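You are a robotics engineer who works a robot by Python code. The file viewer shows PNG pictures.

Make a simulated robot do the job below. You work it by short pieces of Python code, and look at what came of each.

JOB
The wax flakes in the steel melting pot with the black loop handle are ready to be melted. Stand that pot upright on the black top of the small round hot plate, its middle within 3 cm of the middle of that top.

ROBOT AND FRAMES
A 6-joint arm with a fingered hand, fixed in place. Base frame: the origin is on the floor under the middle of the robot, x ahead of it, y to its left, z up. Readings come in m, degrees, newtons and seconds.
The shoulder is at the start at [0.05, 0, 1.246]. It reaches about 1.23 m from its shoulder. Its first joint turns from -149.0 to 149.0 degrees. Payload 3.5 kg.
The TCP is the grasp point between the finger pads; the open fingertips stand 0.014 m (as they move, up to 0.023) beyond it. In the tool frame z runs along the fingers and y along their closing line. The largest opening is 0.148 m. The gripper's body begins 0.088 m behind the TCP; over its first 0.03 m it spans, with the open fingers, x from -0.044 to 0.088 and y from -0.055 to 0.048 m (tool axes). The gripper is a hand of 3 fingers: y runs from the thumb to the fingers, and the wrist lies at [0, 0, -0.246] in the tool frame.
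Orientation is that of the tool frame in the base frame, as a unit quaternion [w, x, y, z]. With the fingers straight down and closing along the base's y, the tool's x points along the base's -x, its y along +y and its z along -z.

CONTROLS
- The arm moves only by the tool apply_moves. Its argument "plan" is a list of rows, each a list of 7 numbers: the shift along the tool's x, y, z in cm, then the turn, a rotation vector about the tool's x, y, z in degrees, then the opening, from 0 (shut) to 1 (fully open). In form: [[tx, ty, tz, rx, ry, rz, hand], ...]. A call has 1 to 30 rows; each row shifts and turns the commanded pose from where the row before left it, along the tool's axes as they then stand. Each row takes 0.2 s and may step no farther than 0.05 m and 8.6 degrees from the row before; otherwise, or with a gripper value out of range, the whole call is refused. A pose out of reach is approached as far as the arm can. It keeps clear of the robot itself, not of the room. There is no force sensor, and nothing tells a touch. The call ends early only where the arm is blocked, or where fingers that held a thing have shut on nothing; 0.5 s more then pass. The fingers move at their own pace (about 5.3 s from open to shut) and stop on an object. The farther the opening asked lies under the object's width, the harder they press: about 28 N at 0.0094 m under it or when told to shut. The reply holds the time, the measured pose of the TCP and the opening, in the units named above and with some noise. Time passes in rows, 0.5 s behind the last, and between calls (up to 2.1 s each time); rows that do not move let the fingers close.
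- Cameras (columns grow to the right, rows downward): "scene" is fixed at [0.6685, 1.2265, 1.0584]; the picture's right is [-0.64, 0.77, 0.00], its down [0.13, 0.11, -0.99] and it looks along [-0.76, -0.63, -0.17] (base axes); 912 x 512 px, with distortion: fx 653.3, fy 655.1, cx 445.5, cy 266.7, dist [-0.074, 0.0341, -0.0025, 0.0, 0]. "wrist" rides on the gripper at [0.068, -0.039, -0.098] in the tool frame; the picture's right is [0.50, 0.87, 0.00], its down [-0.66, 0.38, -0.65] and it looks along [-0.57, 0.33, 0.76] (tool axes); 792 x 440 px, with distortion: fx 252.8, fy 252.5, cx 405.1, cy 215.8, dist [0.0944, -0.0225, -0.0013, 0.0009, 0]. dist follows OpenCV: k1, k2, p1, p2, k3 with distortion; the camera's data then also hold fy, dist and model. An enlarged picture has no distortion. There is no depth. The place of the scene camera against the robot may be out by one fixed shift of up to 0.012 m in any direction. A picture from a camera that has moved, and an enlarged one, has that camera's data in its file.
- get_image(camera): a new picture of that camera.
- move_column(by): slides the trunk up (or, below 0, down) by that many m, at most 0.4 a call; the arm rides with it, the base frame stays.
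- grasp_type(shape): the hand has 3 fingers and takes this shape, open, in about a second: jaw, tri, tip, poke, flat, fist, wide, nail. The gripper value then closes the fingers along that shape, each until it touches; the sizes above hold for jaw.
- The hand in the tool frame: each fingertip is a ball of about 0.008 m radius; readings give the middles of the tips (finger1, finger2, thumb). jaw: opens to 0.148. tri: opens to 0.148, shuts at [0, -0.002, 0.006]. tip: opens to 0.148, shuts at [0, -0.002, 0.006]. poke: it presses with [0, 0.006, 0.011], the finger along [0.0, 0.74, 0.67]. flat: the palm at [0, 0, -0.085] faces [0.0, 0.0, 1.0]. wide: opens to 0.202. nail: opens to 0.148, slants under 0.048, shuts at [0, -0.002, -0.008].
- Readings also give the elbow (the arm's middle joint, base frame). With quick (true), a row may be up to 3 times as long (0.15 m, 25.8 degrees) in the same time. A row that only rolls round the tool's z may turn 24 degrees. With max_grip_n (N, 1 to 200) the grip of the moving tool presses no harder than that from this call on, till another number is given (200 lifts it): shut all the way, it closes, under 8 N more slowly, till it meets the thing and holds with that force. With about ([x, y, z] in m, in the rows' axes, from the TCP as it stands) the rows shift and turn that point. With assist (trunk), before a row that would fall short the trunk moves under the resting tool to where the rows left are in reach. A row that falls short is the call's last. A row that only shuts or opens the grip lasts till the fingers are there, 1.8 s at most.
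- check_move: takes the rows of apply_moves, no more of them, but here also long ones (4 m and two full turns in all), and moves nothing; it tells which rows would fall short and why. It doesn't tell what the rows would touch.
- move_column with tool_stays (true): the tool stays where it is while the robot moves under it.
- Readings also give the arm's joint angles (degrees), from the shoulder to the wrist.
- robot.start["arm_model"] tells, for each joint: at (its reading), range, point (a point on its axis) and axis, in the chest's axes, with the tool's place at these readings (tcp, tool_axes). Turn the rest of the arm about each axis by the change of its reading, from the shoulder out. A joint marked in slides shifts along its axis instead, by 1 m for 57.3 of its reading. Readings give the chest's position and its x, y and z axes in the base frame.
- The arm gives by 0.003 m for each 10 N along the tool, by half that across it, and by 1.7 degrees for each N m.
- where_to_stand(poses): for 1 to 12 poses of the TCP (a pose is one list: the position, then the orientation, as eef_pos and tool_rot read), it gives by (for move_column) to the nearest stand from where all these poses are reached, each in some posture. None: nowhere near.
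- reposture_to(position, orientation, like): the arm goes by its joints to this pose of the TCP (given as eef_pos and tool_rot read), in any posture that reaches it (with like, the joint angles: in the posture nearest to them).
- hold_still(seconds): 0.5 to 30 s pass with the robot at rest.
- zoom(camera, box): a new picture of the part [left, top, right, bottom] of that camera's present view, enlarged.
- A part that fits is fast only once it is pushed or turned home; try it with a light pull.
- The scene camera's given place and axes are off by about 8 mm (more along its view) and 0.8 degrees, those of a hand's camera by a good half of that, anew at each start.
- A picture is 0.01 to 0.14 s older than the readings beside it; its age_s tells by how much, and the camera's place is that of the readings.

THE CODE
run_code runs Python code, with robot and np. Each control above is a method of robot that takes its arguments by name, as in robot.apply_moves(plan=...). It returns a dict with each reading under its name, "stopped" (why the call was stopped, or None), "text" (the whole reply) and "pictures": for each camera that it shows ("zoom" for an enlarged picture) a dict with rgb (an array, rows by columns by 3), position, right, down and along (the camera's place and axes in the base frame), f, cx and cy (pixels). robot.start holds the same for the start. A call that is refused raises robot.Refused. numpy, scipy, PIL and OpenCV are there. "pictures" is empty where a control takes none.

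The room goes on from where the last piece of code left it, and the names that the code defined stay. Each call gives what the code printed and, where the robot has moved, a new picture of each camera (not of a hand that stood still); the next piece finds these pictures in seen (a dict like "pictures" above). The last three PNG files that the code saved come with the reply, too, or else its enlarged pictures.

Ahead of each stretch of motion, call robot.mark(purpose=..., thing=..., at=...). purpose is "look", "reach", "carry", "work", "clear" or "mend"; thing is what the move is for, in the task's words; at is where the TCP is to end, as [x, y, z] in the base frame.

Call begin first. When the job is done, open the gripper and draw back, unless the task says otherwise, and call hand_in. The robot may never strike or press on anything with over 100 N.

Request:
begin()

```text
The code runs in /workdir/runs/start0.
time: 0.0
eef_pos: [0.2347, 0.5011, 0.9989]
tool_rot: [0.0, 0.001, 1.0, 0.0]
opening: 0.1478
shape: jaw
fingertips: [[0.0712, 0.0407, 0.0058], [-0.071, 0.041, 0.0064], [0.0002, -0.0823, 0.0054]]
joint angles: [-69.8, 0.0, 3.3, 2.1, 0.0, -90.0, -20.2]
elbow: [0.1997, 0.4055, 1.2462]
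trunk travel left (down, up): [-0.761, 0.209]
chest position: [-0.0007, 0.001, 1.2445]
chest axes: [[1.0, -0.0002, 0.0001], [0.0002, 1.0, -0.0001], [-0.0001, 0.0001, 1.0]]
at 0 s; pictures: scene, wrist
```

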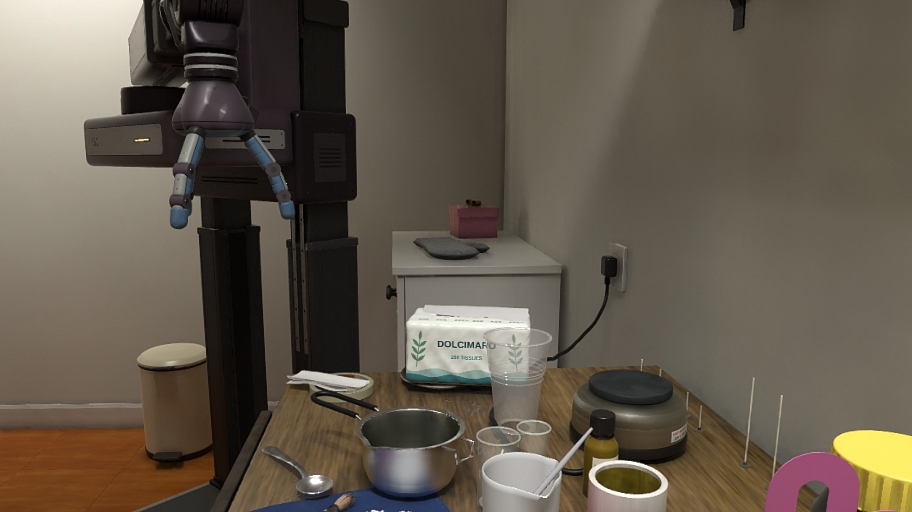

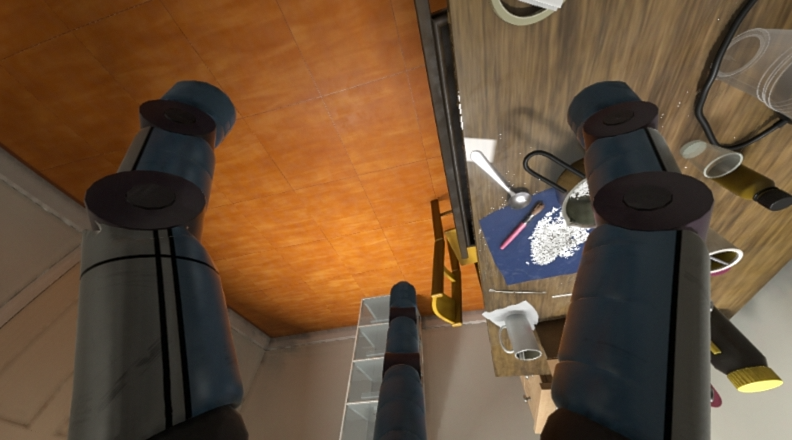

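```python
import json
print(robot.start.keys())
print(robot.start['arm_model'])
for k,v in robot.start['pictures'].items():
    print(k,{a:b for a,b in v.items() if a!='rgb'})
z1=robot.zoom(camera='scene',box=[290,370,510,512])
z2=robot.zoom(camera='scene',box=[540,340,740,480])
z3=robot.zoom(camera='wrist',box=[480,110,660,260])
for z in (z1,z2,z3):
    print({a:b for a,b in z['pictures']['zoom'].items() if a!='rgb'}, z['pictures']['zoom']['rgb'].shape)
```

```text
dict_keys(['stopped', 'text', 'time', 'eef_pos', 'tool_rot', 'opening', 'shape', 'fingertips', 'joint angles', 'elbow', 'trunk travel left (down, up)', 'chest position', 'chest axes', 'pictures', 'arm_model'])
{'at': [-69.83, 0.0, 3.26, 2.08, 0.0, -90.0, -20.16], 'range': [[-147.0, 147.0], [0.0, 0.0], [0.0, 16.0], [0.0, 16.0], [-164.0, 164.0], [-115.0, 115.0], [-172.0, 172.0]], 'point': [[0.0501, -0.0002, -0.1099], [0.0501, -0.0002, 0.0001], [0.1801, 0.3537, 0.0001], [0.1995, 0.4066, 0.0001], [0.1995, 0.4066, 0.0001], [0.234, 0.5005, 0.0001], [0.234, 0.5005, -0.0649]], 'axis': [[-0.0001, 0.0001, -1.0], [0.0, 0.0, 0.0], [0.3448, 0.9387, 0.0001], [0.3448, 0.9387, 0.0001], [0.3448, 0.9387, 0.0001], [0.9387, -0.3448, 0.0], [0.0, 0.0001, -1.0]], 'slides': [False, False, True, True, False, False, False], 'tcp': [0.234, 0.5005, -0.2456], 'tool_axes': [[-1.0, 0.0002, 0.0], [0.0002, 1.0, 0.0001], [0.0, 0.0001, -1.0]]}
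scene {'position': array([0.6685, 1.2265, 1.0584]), 'right': array([-0.6413,  0.7673,  0.    ]), 'down': array([ 0.1311,  0.1096, -0.9853]), 'along': array([-0.756 , -0.6319, -0.1709]), 'f': 653.3, 'cx': 445.5, 'cy': 266.7, 'fy': 655.1, 'dist': array([-0.074 ,  0.0341, -0.0025,  0.    ,  0.    ]), 'model': 'radial', 'age_s': 0.108}
wrist {'position': array([0.1663, 0.4612, 1.0976]), 'right': array([-5.015e-01,  8.652e-01, -2.000e-04]), 'down': array([0.6543, 0.3795, 0.6541]), 'along': array([ 0.5661,  0.3278, -0.7564]), 'f': 252.8, 'cx': 405.1, 'cy': 215.8, 'fy': 252.5, 'dist': array([ 0.0944, -0.0225, -0.0013,  0.0009,  0.    ]), 'model': 'radial', 'age_s': 0.112}
{'position': array([0.6685, 1.2265, 1.0584]), 'right': array([-0.6413,  0.7673,  0.    ]), 'down': array([ 0.1311,  0.1096, -0.9853]), 'along': array([-0.756 , -0.6319, -0.1709]), 'f': 2307.0, 'cx': 619.4, 'cy': -365.1, 'age_s': 0.108} (514, 912, 3)
{'position': array([0.6685, 1.2265, 1.0584]), 'right': array([-0.6413,  0.7673,  0.    ]), 'down': array([ 0.1311,  0.1096, -0.9853]), 'along': array([-0.756 , -0.6319, -0.1709]), 'f': 2319.4, 'cx': -247.0, 'cy': -260.5, 'age_s': 0.108} (514, 912, 3)
{'position': array([0.1663, 0.4612, 1.0976]), 'right': array([-5.015e-01,  8.652e-01, -2.000e-04]), 'down': array([0.6543, 0.3795, 0.6541]), 'along': array([ 0.5661,  0.3278, -0.7564]), 'f': 756.7, 'cx': -70.1, 'cy': 309.4, 'age_s': 0.112} (441, 792, 3)
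at 0 s; pictures: 002_zoom.png, 003_zoom.png, 004_zoom.png
```

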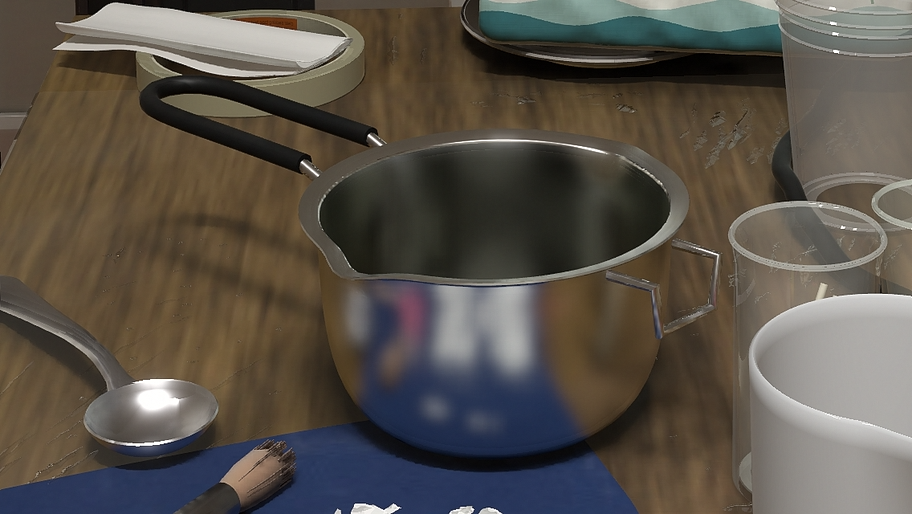

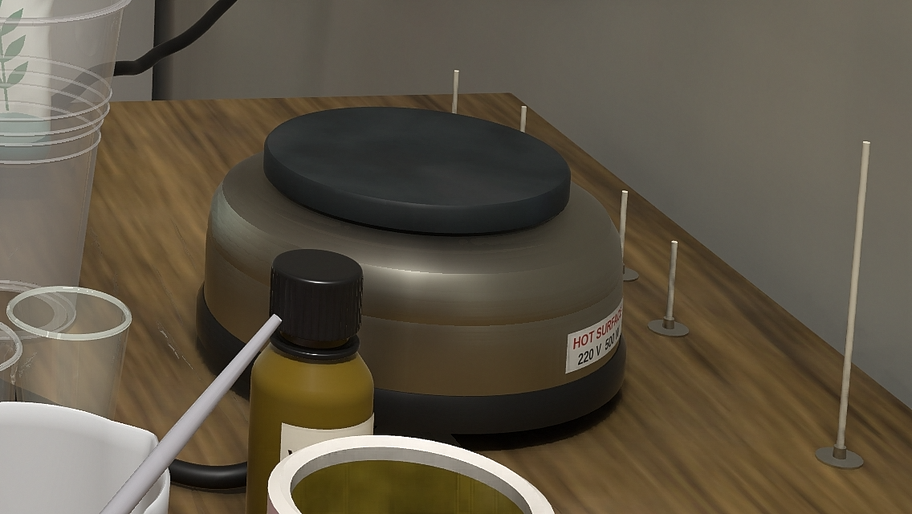

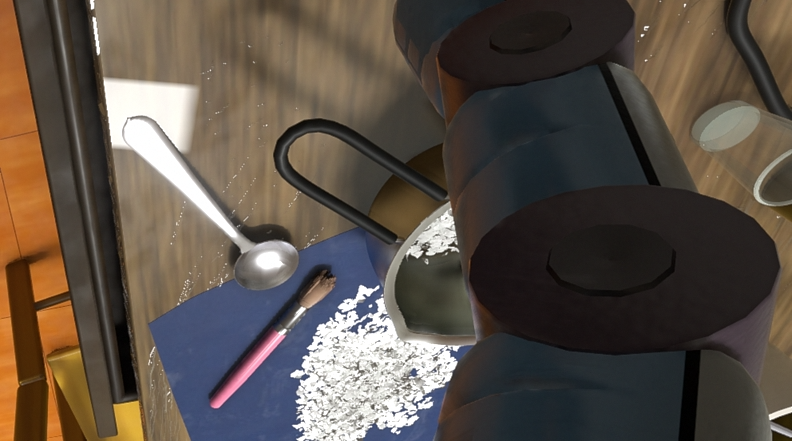

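```python
import cv2
from PIL import Image, ImageDraw
from scipy.spatial.transform import Rotation as Rot
def ray(c,u,v):
    if 'dist' in c and c.get('dist') is not None:
        K=np.array([[c['f'],0,c['cx']],[0,c.get('fy',c['f']),c['cy']],[0,0,1.]])
        x,y=cv2.undistortPointsIter(np.array([[[u,v]]],float),K,np.array(c['dist'],float),None,None,(3,100,1e-10))[0,0]
    else:
        x=(u-c['cx'])/c['f']; y=(v-c['cy'])/c['f']
    d=x*np.array(c['right'])+y*np.array(c['down'])+np.array(c['along'])
    return np.array(c['position'],float), d/np.linalg.norm(d)
def proj(c,P):
    P=np.atleast_2d(P)-np.array(c['position'])
    M=np.array([c['right'],c['down'],c['along']])
    Q=P@np.linalg.inv(M)
    x=Q[:,0]/Q[:,2]; y=Q[:,1]/Q[:,2]
    if 'dist' in c and c.get('dist') is not None:
        k1,k2,p1,p2,k3=c['dist']; r2=x*x+y*y; s=1+k1*r2+k2*r2*r2+k3*r2**3
        x,y=x*s+2*p1*x*y+p2*(r2+2*x*x), y*s+p1*(r2+2*y*y)+2*p2*x*y
    return np.c_[x*c['f']+c['cx'], y*c.get('fy',c['f'])+c['cy']]
def tri(*rs):
    A=np.zeros((3,3));b=np.zeros(3)
    for o,d in rs:
        M=np.eye(3)-np.outer(d,d);A+=M;b+=M@o
    p=np.linalg.solve(A,b)
    return p,[float(np.linalg.norm(np.cross(p-o,d))) for o,d in rs]
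def onz(c,u,v,z):
    o,d=ray(c,u,v); return o+d*(z-o[2])/d[2]
np.set_printoptions(precision=4,suppress=True)
Z1=z1['pictures']['zoom'];Z2=z2['pictures']['zoom'];Z3=z3['pictures']['zoom']
S0=robot.start['pictures']['scene'];W0=robot.start['pictures']['wrist']
for n,a,b in [('sleeve near',(303,163),(394,239)),('sleeve far',(371,137),(444,195)),('loop tip',(152,95),(287,139)),('spoon bowl',(151,412),(266,264)),('brush tip',(280,455),(327,277)),('spout',(350,277),(402,338)),]:
    print(n,tri(ray(Z1,*a),ray(Z3,*b)))
print('spoon end',tri(ray(S0,265,449),ray(W0,473,153)))
z4=robot.zoom(camera='wrist',box=[612,0,792,230])
z5=robot.zoom(camera='scene',box=[440,290,700,512])
z6=robot.zoom(camera='scene',box=[200,340,480,512])
```

```text
sleeve near (array([0.2425, 0.7584, 0.798 ]), [0.005265004254889838, 0.005265004254889684])
sleeve far (array([0.2146, 0.7575, 0.7973]), [0.005471953998735267, 0.005471953998735283])
loop tip (array([0.2312, 0.6763, 0.7941]), [0.004903190144769918, 0.004903190144769929])
spoon bowl (array([0.3037, 0.7624, 0.7467]), [0.004223572670879191, 0.0042235726708791015])
brush tip (array([0.2933, 0.8024, 0.7445]), [0.004430854710019776, 0.004430854710019736])
spout (array([0.2836, 0.82  , 0.7965]), [0.004447327380718091, 0.0044473273807182625])
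spoon end (array([0.2772, 0.6421, 0.7357]), [0.003917922873923225, 0.003917922873923339])
at 0 s; pictures: 005_zoom.png, 006_zoom.png, 007_zoom.png
```

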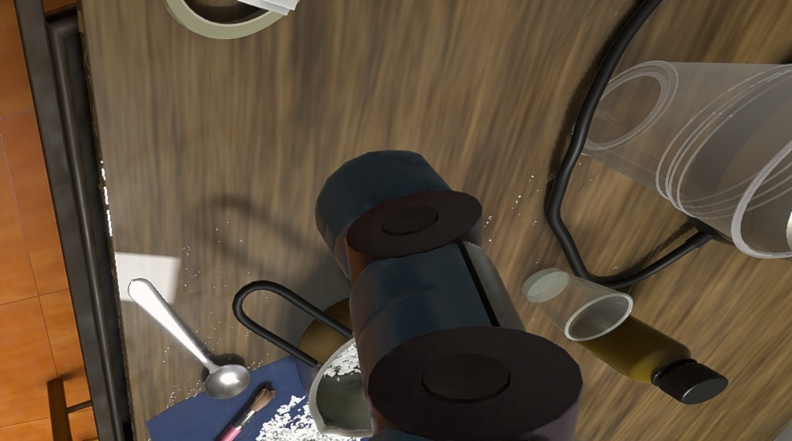

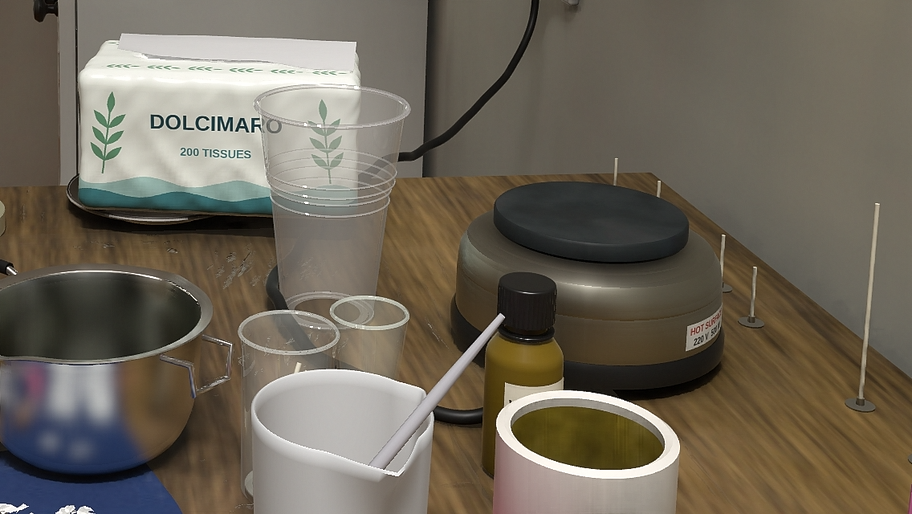

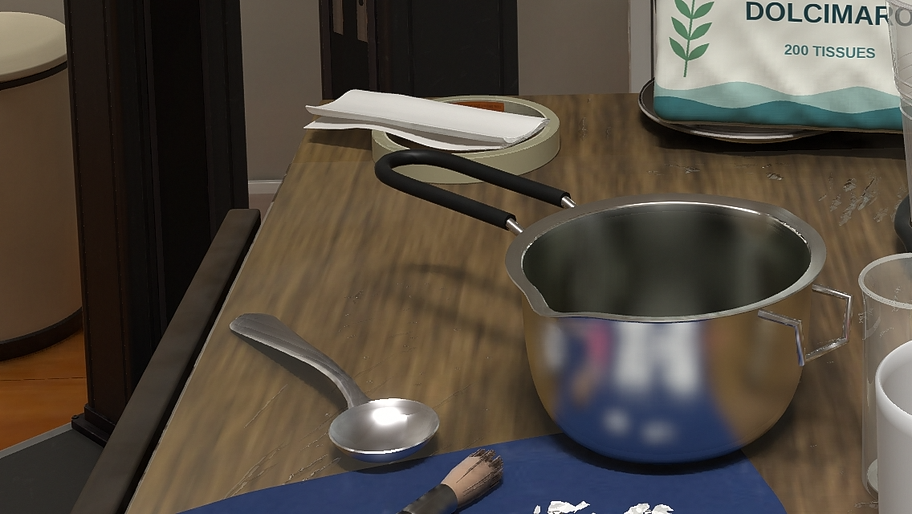

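```python
def Rq(q): return Rot.from_quat([q[1],q[2],q[3],q[0]])
st=robot.start
R0=Rq(st['tool_rot']); tips0=np.array(st['eef_pos'])+R0.apply(np.array(st['fingertips']))
print(tips0, proj(S0,tips0))
z7=robot.zoom(camera='scene',box=[150,110,320,240]); Z7=z7['pictures']['zoom']
print(proj(Z7,tips0))
z8=robot.zoom(camera='scene',box=[340,398,490,460]); Z8=z8['pictures']['zoom']
Z4=z4['pictures']['zoom'];Z5=z5['pictures']['zoom'];Z6=z6['pictures']['zoom']
print('bottle cap',tri(ray(Z5,527,283),ray(Z4,705,388)))
print('small glass top',tri(ray(Z5,369,312),ray(Z4,599,316)))
print('cup bottom',tri(ray(Z5,325,315),ray(Z4,628,108)))
for z in (0.78,0.79,0.80,0.81): print(z,'plate top',onz(Z2,417,156,z),'pot rim',onz(Z1,495,205,z))
for z in (0.725,0.735): print('plate front bottom',onz(Z2,430,436,z),'pot bottom front',onz(Z1,500,458,z), 'cup',onz(Z5,325,315,z),'beaker',onz(Z5,290,485,z))
```

```text
[[0.1636 0.5419 0.9931]
 [0.3058 0.542  0.9925]
 [0.2343 0.4188 0.9935]] [[286.7814 205.8309]
 [182.282  214.4114]
 [186.0153 204.2797]]
[[665.1832 380.2375]
 [248.7592 412.9894]
 [263.6898 373.1843]]
bottle cap (array([0.1204, 0.9697, 0.8207]), [0.007589351140320513, 0.007589351140320656])
small glass top (array([0.1242, 0.8961, 0.7874]), [0.007091068464428803, 0.007091068464428696])
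cup bottom (array([0.0402, 0.8184, 0.7365]), [0.008678422445788878, 0.008678422445788838])
0.78 plate top [-0.0647  0.9123  0.78  ] pot rim [0.2056 0.7924 0.78  ]
0.79 plate top [-0.0384  0.9236  0.79  ] pot rim [0.2222 0.808  0.79  ]
0.8 plate top [-0.012   0.9349  0.8   ] pot rim [0.2388 0.8236 0.8   ]
0.81 plate top [0.0143 0.9462 0.81  ] pot rim [0.2555 0.8391 0.81  ]
plate front bottom [0.0229 0.9586 0.725 ] pot bottom front [0.2371 0.8229 0.725 ] cup [0.0345 0.8074 0.725 ] beaker [0.1893 0.8936 0.725 ]
plate front bottom [0.0423 0.9667 0.735 ] pot bottom front [0.25  0.835 0.735] cup [0.0535 0.82   0.735 ] beaker [0.2037 0.9036 0.735 ]
at 0 s; pictures: 008_zoom.png, 009_zoom.png
```

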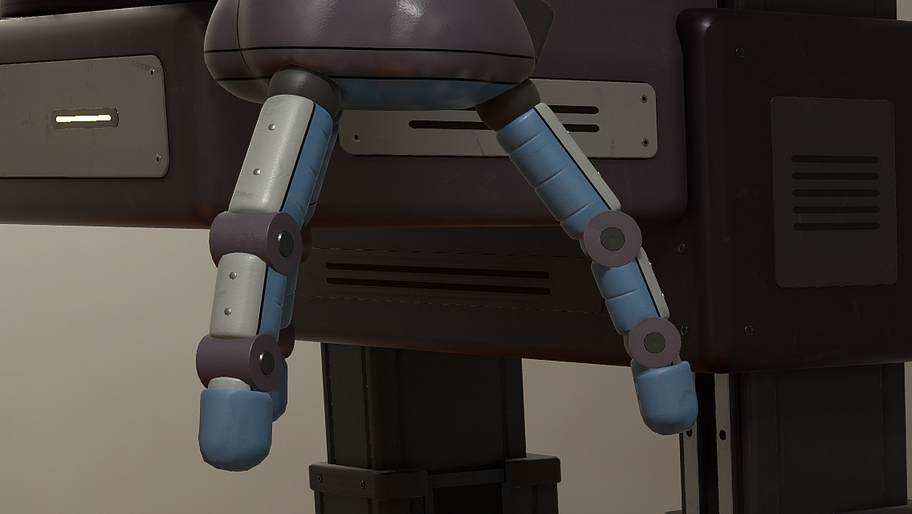

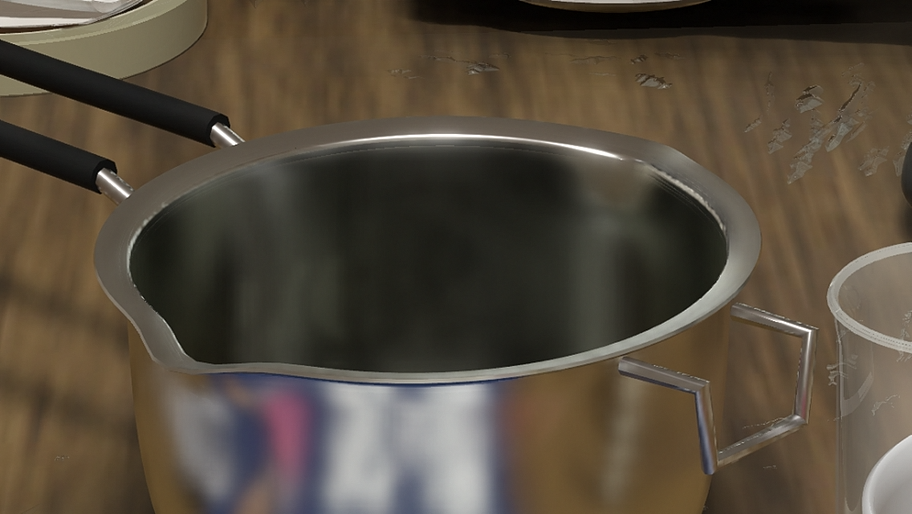

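```python
cmd={'p':np.array([0.2343,0.5008,0.9989]),'R':Rq([0,0,1,0])}
Rdown=Rq([0,0,1,0])
def Ryaw(deg): return Rot.from_euler('z',deg,degrees=True)*Rdown
def rows_from(poses,hands):
    p,R=cmd['p'],cmd['R'];rows=[]
    for (p1,R1),h in zip(poses,hands):
        t=R.inv().apply(p1-p)*100; r=(R.inv()*R1).as_rotvec(degrees=True)
        rows.append([float(x) for x in (*t,*r,h)]); p,R=p1,R1
    return rows
def ease(n):
    s=np.arange(1,n+1)/n
    return 0.5-0.5*np.cos(np.pi*s)
def line(p1,R1,n):
    p0,R0=cmd['p'],cmd['R'];rv=(R1*R0.inv()).as_rotvec()
    return [(p0+(np.array(p1)-p0)*s,Rot.from_rotvec(rv*s)*R0) for s in ease(n)]
def go(poses,hands,**kw):
    rows=rows_from(poses,hands)
    r=robot.apply_moves(plan=rows,**kw)
    cmd['p'],cmd['R']=poses[-1]
    print(r['text']); return r
tgt=[0.232,0.70,0.925]
ps=line(tgt,Ryaw(90),18)
print(robot.check_move(plan=rows_from(ps,[1]*18))['text'])
```

```text
would fall short: row 3, 4, 5, 6, 7, 8, 9, 10, 11, 12, 13, 14, 15, 17 (row 3: the arm can't take that pose from this posture; short by 0.009 m and 3.0 degrees; no clear posture reaches the last pose from here; with assist the robot looks for a place from which the rows are in reach)
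fingertips at the last pose, as now bent (base frame): [[0.191, 0.629, 0.92], [0.191, 0.771, 0.92], [0.314, 0.7, 0.92]]
at 0 s; pictures: scene, wrist
```

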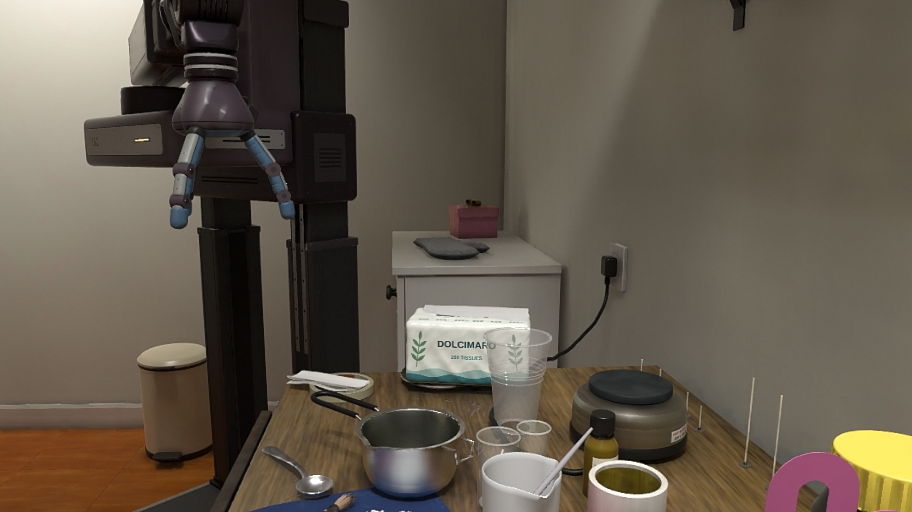

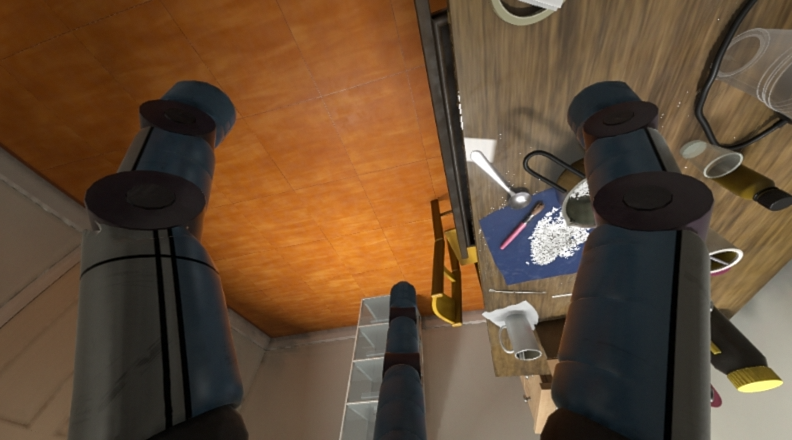

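```python
for tgt,yaw,n in [([0.232,0.70,0.9989],90,18),([0.2343,0.5008,0.98],0,3),([0.2343,0.5008,0.95],0,5),([0.2343,0.5008,0.90],0,10),([0.2343,0.5008,1.03],0,5),([0.232,0.70,0.97],90,18),([-0.01,0.94,0.9989],90,25)]:
    ps=line(tgt,Ryaw(yaw),n)
    print(tgt,robot.check_move(plan=rows_from(ps,[1]*n))['text'])
q=Ryaw(90).as_quat();q=[q[3],*q[:3]]
for z in (0.925,0.85,0.8): print(robot.where_to_stand(poses=[[0.232,0.7,z,*map(float,q)]])['text'])
```

```text
[0.232, 0.7, 0.9989] every row is in reach
fingertips at the last pose, as now bent (base frame): [[0.191, 0.629, 0.994], [0.191, 0.771, 0.994], [0.314, 0.7, 0.994]]
[0.2343, 0.5008, 0.98] would fall short: row 1, 2, 3 (row 1: the arm can't take that pose from this posture; short by 0.005 m and 0.0 degrees; no clear posture reaches the last pose from here; with assist the robot looks for a place from which the rows are in reach)
fingertips at the last pose, as now bent (base frame): [[0.163, 0.542, 0.975], [0.305, 0.542, 0.975], [0.234, 0.419, 0.975]]
[0.2343, 0.5008, 0.95] would fall short: row 1, 2, 3, 4, 5 (row 1: the arm can't take that pose from this posture; short by 0.005 m and 0.0 degrees; the last pose is in reach with the trunk moved by -0.05 m; with assist the robot looks for a place from which the rows are in reach)
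fingertips at the last pose, as now bent (base frame): [[0.163, 0.542, 0.945], [0.305, 0.542, 0.945], [0.234, 0.419, 0.945]]
[0.2343, 0.5008, 0.9] would fall short: row 2, 3, 4, 5, 6, 7, 8, 9 (row 2: the arm can't take that pose from this posture; short by 0.009 m and 0.0 degrees; the last pose is in reach with the trunk moved by -0.1 m; with assist the robot looks for a place from which the rows are in reach)
fingertips at the last pose, as now bent (base frame): [[0.163, 0.542, 0.895], [0.305, 0.542, 0.895], [0.234, 0.419, 0.895]]
[0.2343, 0.5008, 1.03] would fall short: row 1, 2, 3, 4 (row 1: the arm can't take that pose from this posture; short by 0.003 m and 0.0 degrees; no clear posture reaches the last pose from here; it does with the tool turned by [0.0, 30.0, 0.0] degrees about the base axes; with assist the robot looks for a place from which the rows are in reach)
fingertips at the last pose, as now bent (base frame): [[0.163, 0.542, 1.025], [0.305, 0.542, 1.025], [0.234, 0.419, 1.025]]
[0.232, 0.7, 0.97] would fall short: row 4, 6, 8, 9, 11, 13, 15 (row 4: the arm can't take that pose from this posture; short by 0.01 m and 5.0 degrees; no clear posture reaches the last pose from here; with assist the robot looks for a place from which the rows are in reach)
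fingertips at the last pose, as now bent (base frame): [[0.191, 0.629, 0.965], [0.191, 0.771, 0.965], [0.314, 0.7, 0.965]]
[-0.01, 0.94, 0.9989] every row is in reach
fingertips at the last pose, as now bent (base frame): [[-0.051, 0.869, 0.994], [-0.051, 1.011, 0.994], [0.072, 0.94, 0.994]]
by: None
by: None
by: -0.2
at 0 s; pictures: scene, wrist
```

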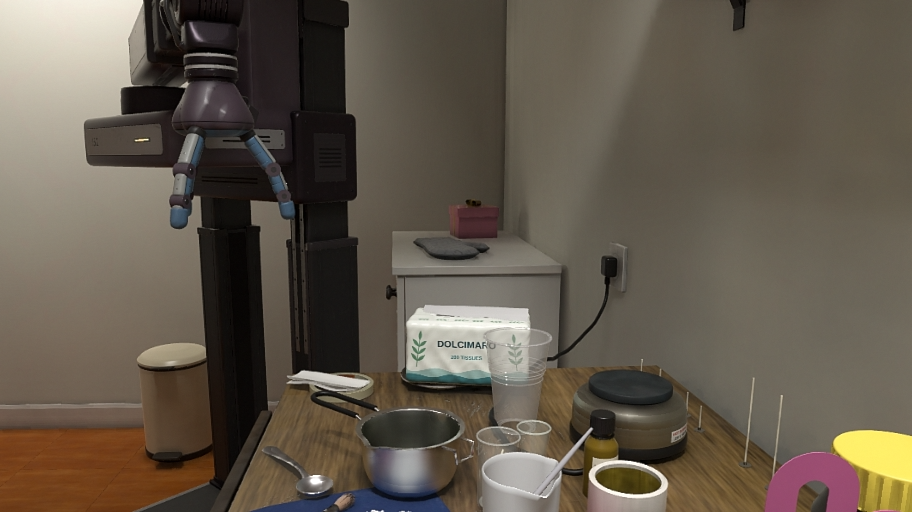

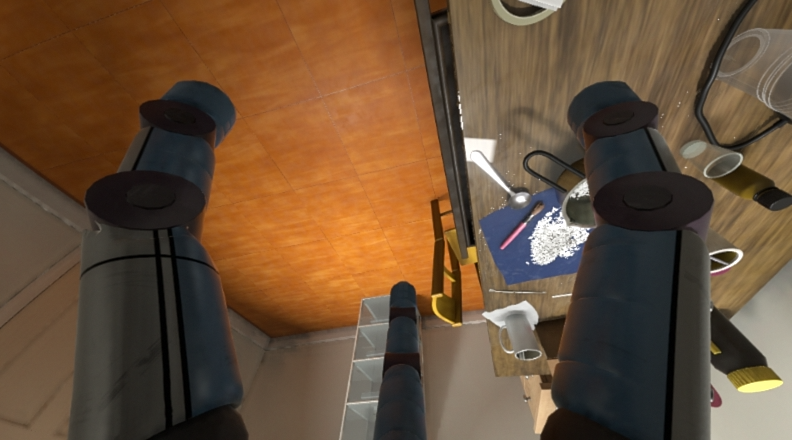

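```python
tgt=[0.231,0.715,0.9989]
robot.mark(purpose='reach',thing='steel melting pot with the black loop handle',at=tgt)
ps=line(tgt,Ryaw(90),18)
r1=go(ps,[1]*18)
```

```text
time: 4.1
eef_pos: [0.2308, 0.7152, 1.0]
tool_rot: [0.0, 0.708, -0.706, 0.0]
opening: 0.1478
shape: jaw
fingertips: [[0.0712, 0.0407, 0.0058], [-0.071, 0.041, 0.0064], [0.0002, -0.0823, 0.0054]]
joint angles: [-75.8, 0.0, 9.1, 8.0, 0.1, -90.0, -104.4]
elbow: [0.2061, 0.6175, 1.2462]
joints allow a turn about the tool's z of: [270.0, -60.0]
trunk travel left (down, up): [-0.761, 0.209]
chest position: [-0.0007, 0.001, 1.2445]
chest axes: [[1.0, 0.0, 0.0], [0.0, 1.0, -0.0002], [0.0, 0.0002, 1.0]]
at 4 s; pictures: scene, wrist
```

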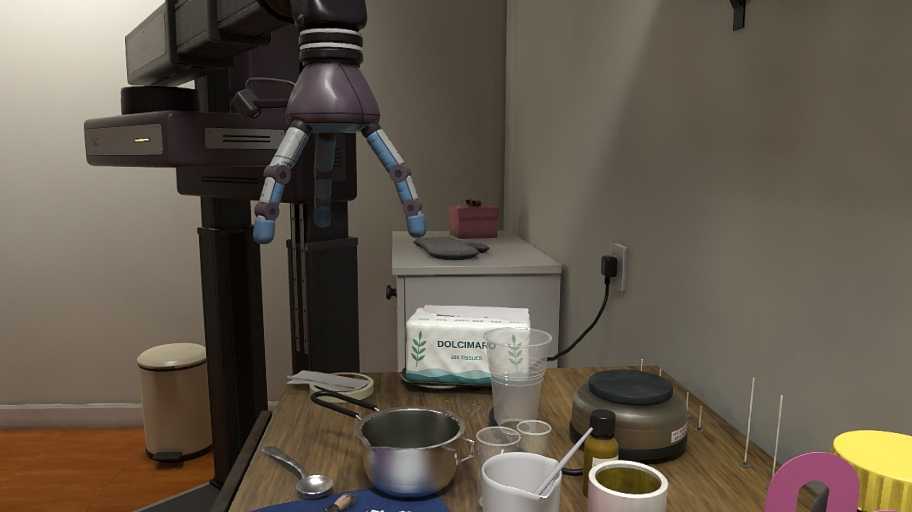

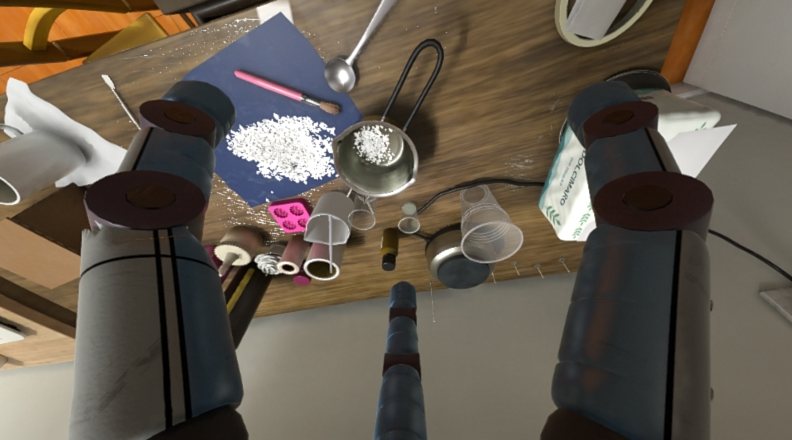

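```python
W1=seen['wrist'];S1=seen['scene']
A1=robot.zoom(camera='wrist',box=[300,25,480,215])['pictures']['zoom']
A2=robot.zoom(camera='wrist',box=[330,175,560,305])['pictures']['zoom']
A3=robot.zoom(camera='scene',box=[230,130,450,254])['pictures']['zoom']
tips1=np.array(r1['eef_pos'])+Rq(r1['tool_rot']).apply(np.array(r1['fingertips']))
print(proj(A3,tips1))
```

```text
[[385.0244 335.4551]
 [766.6718 370.296 ]
 [161.6865 387.7015]]
at 4 s; pictures: 025_zoom.png, 026_zoom.png, 027_zoom.png
```

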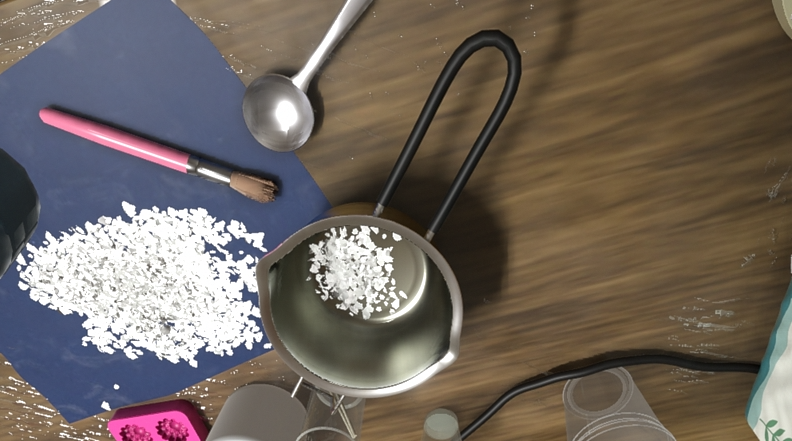

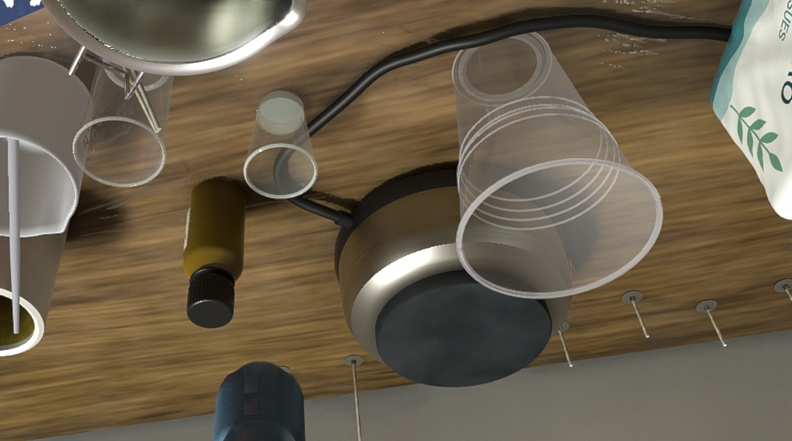

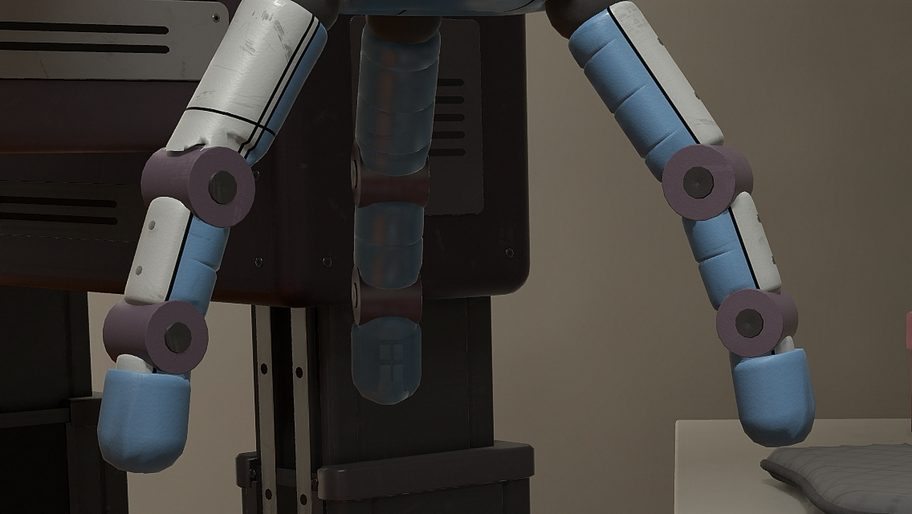

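```python
from scipy.optimize import least_squares
def corr(c,e):
    M=np.array([c['right'],c['down'],c['along']]).T
    U,_,Vt=np.linalg.svd(M);M=U@Vt
    M2=M@Rot.from_rotvec(e[3:]).as_matrix()
    d=dict(c);d['position']=np.array(c['position'])+M@e[:3];d['right'],d['down'],d['along']=M2.T
    return d
isS=lambda c: np.allclose(c['position'],S0['position'])
pts={
'sleeveA':[(Z1,303,163),(Z3,394,239),(A1,381,205)],
'sleeveB':[(Z1,371,137),(A1,431,232)],
'looptip':[(Z1,153,92),(Z3,290,135),(A1,495,38)],
'spoon':[(Z1,151,412),(Z3,266,264),(A1,278,112)],
'spoutA':[(Z8,165,368),(Z3,400,339),(A1,257,264)],
'spoutB':[(Z8,668,146),(A1,457,358)],
'cap':[(Z5,527,283),(Z4,706,389),(A2,210,313)],
'glass':[(Z5,369,312),(Z4,599,316),(A2,281,171)],
'cupbot':[(Z5,325,313),(Z4,628,108),(A2,501,67)],
'cuptop':[(Z5,332,106),(A2,560,228)],
'beaker':[(Z5,289,332),(A2,119,151)],
'plate':[(Z2,417,155),(A2,464,331)],
'wick1':[(Z2,839,456),(A2,354,360)],
'wick2top':[(Z2,674,242),(A2,571,366)],
'wick3top':[(Z2,624,192),(A2,647,336)],
'brushend':[(Z3,213,404),(A1,41,115)],
'matcorner':[(Z3,149,324),(W1,281,12)],
}
known=[(Z7,669,407,tips0[0]),(Z7,235,440,tips0[1]),(A3,386,376,tips1[0]),(A3,776,413,tips1[1]),(A3,142,437,tips1[2]),(A2,260,400,tips1[1])]
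def BA():
    names=list(pts)
    x0=np.r_[np.zeros(12),np.concatenate([tri(*[ray(*o) for o in pts[n]])[0] for n in names])]
    def res(x):
        es,ew=x[:6],x[6:12];out=[es[:3]/0.008,es[3:]/np.radians(0.6),ew[:3]/0.003,ew[3:]/np.radians(0.35)]
        for i,n in enumerate(names):
            P=x[12+3*i:15+3*i]
            for c,u,v in pts[n]:
                cc=corr(c,es if isS(c) else ew);dist=np.linalg.norm(P-cc['position'])
                out.append((proj(cc,P)[0]-[u,v])/c['f']*dist/0.001)
        for c,u,v,P in known:
            cc=corr(c,es if isS(c) else ew);dist=np.linalg.norm(P-cc['position'])
            out.append((proj(cc,P)[0]-[u,v])/c['f']*dist/0.0012)
        return np.concatenate(out)
    s=least_squares(res,x0,loss='soft_l1')
    print('cost',s.cost,'scene',s.x[:3],np.degrees(s.x[3:6]),'wrist',s.x[6:9],np.degrees(s.x[9:12]))
    P={n:s.x[12+3*i:15+3*i] for i,n in enumerate(names)}
    for n in names: print(n,P[n])
    print(np.round(res(s.x),1))
    return s.x[:6],s.x[6:12],P
es,ew,P=BA()
C=lambda c: corr(c,es if isS(c) else ew)
def topview(c,z,x0,x1,y0,y1,s=3000):
    xs=np.arange(x0,x1,1/s);ys=np.arange(y1,y0,-1/s);X,Y=np.meshgrid(xs,ys)
    uv=proj(C(c),np.c_[X.ravel(),Y.ravel(),np.full(X.size,z)]).astype(np.float32)
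    im=cv2.remap(np.ascontiguousarray(c['rgb']),uv[:,0].reshape(X.shape),uv[:,1].reshape(X.shape),cv2.INTER_CUBIC)
    for x in np.arange(np.ceil(x0*50)/50,x1,0.02):
        u=int((x-x0)*s);cv2.line(im,(u,0),(u,im.shape[0]),(0,255,0),1);cv2.putText(im,'%.2f'%x,(u+2,12),0,0.4,(255,255,0),1)
    for y in np.arange(np.ceil(y0*50)/50,y1,0.02):
        v=int((y1-y)*s);cv2.line(im,(0,v),(im.shape[1],v),(0,255,0),1);cv2.putText(im,'%.2f'%y,(2,v-2),0,0.4,(255,255,0),1)
    return im
Image.fromarray(topview(A1,P['spoutA'][2],0.10,0.36,0.65,0.94)).save('top.png')
```

```text
cost 29.854780940754164 scene [ 0.0026 -0.0121  0.0208] [ 0.0012 -0.4803 -0.4613] wrist [ 0.0011 -0.0008  0.0042] [-0.1304 -0.2306 -0.1419]
sleeveA [0.2379 0.7489 0.8087]
sleeveB [0.2114 0.7485 0.8082]
looptip [0.227  0.6684 0.8057]
spoon [0.2972 0.7523 0.7584]
spoutA [0.2782 0.8068 0.8071]
spoutB [0.1613 0.8053 0.8049]
cap [0.1212 0.9577 0.8307]
glass [0.1245 0.8848 0.798 ]
cupbot [0.043  0.809  0.7504]
cuptop [0.0423 0.8074 0.8593]
beaker [0.1995 0.8951 0.8173]
plate [-0.0123  0.924   0.8154]
wick1 [-0.0314  1.049   0.7503]
wick2top [-0.1433  0.9631  0.7603]
wick3top [-0.1814  0.9308  0.7555]
brushend [0.401  0.8148 0.7536]
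matcorner [0.3679 0.7316 0.7521]
[ 0.3 -1.5  2.6  0.  -0.8 -0.8  0.4 -0.3  1.4 -0.4 -0.7 -0.4  0.5 -0.2
 -0.1  0.  -0.1 -0.3  0.3 -0.1 -0.1 -0.3  0.7  0.2 -2.4  1.3  1.4  0.4
 -0.7 -0.  -0.  -0.3 -0.   0.6 -0.2 -0.1  0.4 -0.6 -0.7 -0.2 -0.5  0.3
  0.2  0.6  0.3 -0.1 -0.   0.3  0.4 -0.5 -0.1  0.1  0.3  0.1 -0.2 -0.5
  1.7 -1.7 -0.9 -0.2  0.   0.3 -0.2  0.3  0.1  0.3 -0.2  0.1  0.1  0.2
 -0.6  1.1  0.2  1.6  0.1 -0.2 -0.  -0.2  0.7 -2.1 -0.2 -6.4 -0.7  2.2
  0.2  5.1  0.5 -0.2 -0.2 -0.3  0.6 -0.3 -0.2 -0.2 -1.1  0.2 -0.1  0.8
 -0.1 -1.3 -0.2  0.3  1.3 -1.   0.3 -0.7]
at 4 s; pictures: top.png
```

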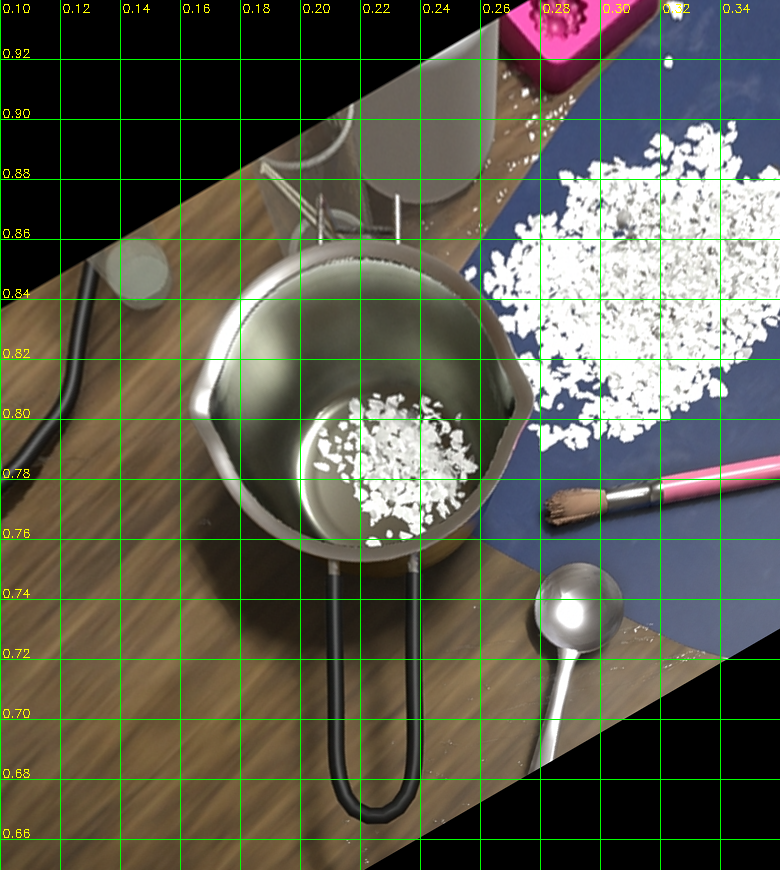

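```python
B1=robot.zoom(camera='scene',box=[660,0,860,110])['pictures']['zoom']
B2=robot.zoom(camera='scene',box=[540,225,740,375])['pictures']['zoom']
B3=robot.zoom(camera='wrist',box=[680,200,792,350])['pictures']['zoom']
def fitcircle(obs,x0):
    def res(x):
        return np.array([np.linalg.norm(onz(C(c),u,v,x[2])[:2]-x[:2])-x[3] for c,u,v in obs])*1000
    s=least_squares(res,x0);return s.x,np.round(s.fun,1)
rim=[(Z8,94,262),(Z8,150,180),(Z8,300,131),(Z8,440,117),(Z8,560,126),(Z8,762,240),(Z8,720,305),(Z8,600,361),(Z8,430,384),(A1,350,215),(A1,405,225),(A1,445,260),(A1,462,305),(A1,410,389),(A1,360,397),(A1,310,380),(A1,272,342),(A1,305,227)]
print('rim',fitcircle(rim,[0.22,0.806,0.808,0.053]))
pl=[(Z2,264,147),(Z2,300,118),(Z2,390,107),(Z2,500,121),(Z2,569,166),(Z2,530,198),(Z2,440,205),(Z2,330,190),(A2,376,335),(A2,400,372),(A2,455,386),(A2,515,372),(A2,552,325)]
print('plate',fitcircle(pl,[-0.012,0.924,0.815,0.05]))
print('table back edge',onz(C(Z2),512,94,0.75),onz(C(Z2),910,428,0.75))
```

```text
rim (array([0.2201, 0.8057, 0.8076, 0.0525]), array([ 0.5,  0.3, -1.5, -1.1, -0.9,  0.6, -1. , -1.3, -1.4,  0.3,  1.2,
        0.4,  0.2,  1.1,  1.5,  0.6,  0.5,  0.1]))
plate (array([-0.0118,  0.9244,  0.8172,  0.0456]), array([ 1.1, -2.2, -1.1,  2. , -0.2, -1.3, -1.4,  1.8,  1.1, -0.9,  0.5,
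        0.6,  0.1]))
table back edge [-0.2865  0.8455  0.75  ] [-0.0643  1.0596  0.75  ]
at 4 s; pictures: 028_zoom.png, 029_zoom.png, 030_zoom.png
```

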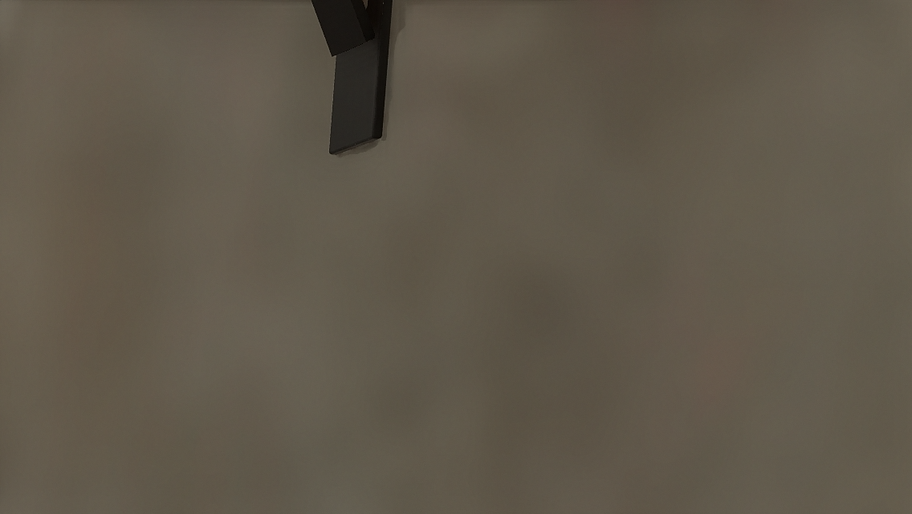

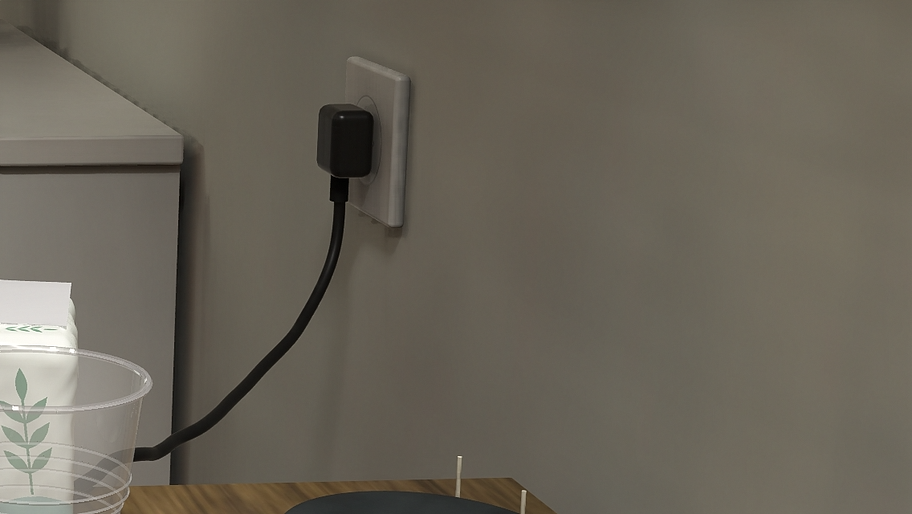

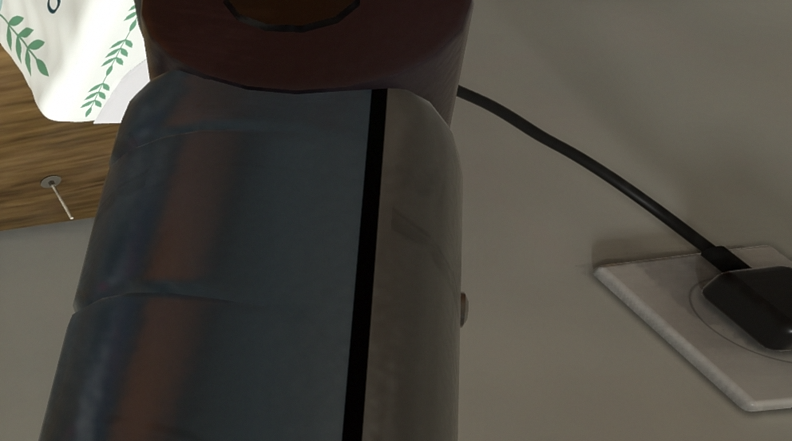

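```python
s1=tri(ray(C(B2),400,227),ray(C(B3),594,271));s2=tri(ray(C(B2),405,75),ray(C(B3),745,410))
print(s1,s2)
d=np.array([-0.0643+0.2865,1.0596-0.8455,0]);d/=np.linalg.norm(d);nw=np.array([-d[1],d[0],0])
plate=np.array([-0.012,0.924,0.816])
print('wall dist from plate',nw@(s1[0]-plate),nw@(s2[0]-plate),'table edge',nw@(np.array([-0.0643,1.0596,0])-plate))
wd=nw@(s1[0]-plate)+0.003
for uv in [(355,147),(365,0)]:
    o,dd=ray(C(B1),*uv);t=(wd-nw@(o-plate))/(nw@dd);print(o+t*dd,'along',d@(o+t*dd-plate))
print(proj(C(S0),[[-0.012,0.924,z] for z in (1.15,1.2,1.25)]))
ps=line([0.2203,0.8058,0.9989],Ryaw(151.5),13)
print(robot.check_move(plan=rows_from(ps,[1]*13))['text'])
```

```text
(array([-0.4718,  0.7011,  0.8165]), [0.0011317980589238643, 0.0011317980589239064]) (array([-0.4663,  0.7015,  0.9013]), [0.0010052665527821346, 0.0010052665527819883])
wall dist from plate 0.158530912223994 0.15503509038311886 table edge 0.13393581230369614
[-0.2179  0.95    1.2217] along -0.13022408993690854
[-0.2186  0.9492  1.2609] along -0.13127593222074194
[[647.7015  73.3993]
 [650.036   23.0909]
 [652.3161 -28.1085]]
every row is in reach
fingertips at the last pose, as now bent (base frame): [[0.263, 0.736, 0.994], [0.138, 0.803, 0.994], [0.259, 0.878, 0.994]]
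at 4 s; pictures: scene, wrist
```

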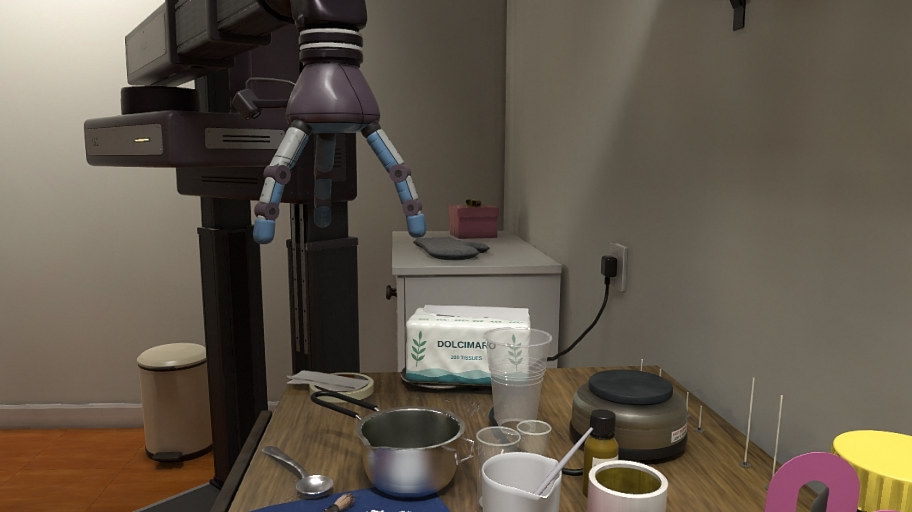

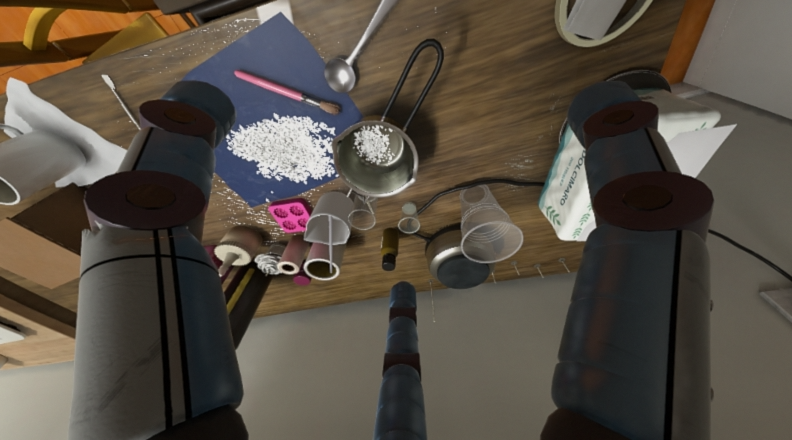

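```python
robot.mark(purpose='reach',thing='steel melting pot with the black loop handle',at=[0.2195,0.8058,0.804])
ps=line([0.2195,0.8058,0.9989],Ryaw(151.5),13)
r2=go(ps,list(np.linspace(1,0.93,13)))
W2=robot.get_image(camera='wrist')['pictures']['wrist']
D1=robot.zoom(camera='wrist',box=[290,0,560,150])['pictures']['zoom']
uv=proj(W2,plate)[0];print(uv)
D2=robot.zoom(camera='wrist',box=[int(uv[0]-110),int(uv[1]-100),int(uv[0]+140),int(uv[1]+50)])['pictures']['zoom']
r3=robot.move_column(by=-0.145);print(r3['text'])
```

```text
time: 7.1
eef_pos: [0.2178, 0.8048, 0.9989]
tool_rot: [0.001, 0.969, -0.248, 0.0]
opening: 0.1372
shape: jaw
fingertips: [[0.0661, 0.0381, 0.0066], [-0.0676, 0.0384, 0.0062], [0.0005, -0.0761, 0.0059]]
joint angles: [-78.1, 0.0, 11.5, 10.5, 0.1, -90.2, -163.2]
elbow: [0.1984, 0.7066, 1.2445]
joints allow a turn about the tool's z of: [330.0, 0.0]
trunk travel left (down, up): [-0.761, 0.209]
chest position: [-0.0007, 0.0011, 1.2445]
chest axes: [[1.0, 0.0, 0.0001], [0.0, 1.0, -0.0002], [-0.0001, 0.0002, 1.0]]
[328.5918 245.3757]
time: 9.2
eef_pos: [0.219, 0.8061, 0.8548]
tool_rot: [0.001, 0.969, -0.248, 0.0]
opening: 0.1375
shape: jaw
fingertips: [[0.0665, 0.0388, 0.0056], [-0.0676, 0.0384, 0.0062], [0.0005, -0.0761, 0.0059]]
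joint angles: [-78.1, 0.0, 11.5, 10.5, 0.1, -90.1, -163.2]
elbow: [0.1986, 0.7089, 1.103]
trunk travel left (down, up): [-0.616, 0.354]
chest position: [-0.0004, -0.0005, 1.1011]
chest axes: [[1.0, 0.0, 0.0001], [0.0, 1.0, -0.0001], [-0.0001, 0.0001, 1.0]]
at 9 s; pictures: scene, wrist, 035_zoom.png, 036_zoom.png
```

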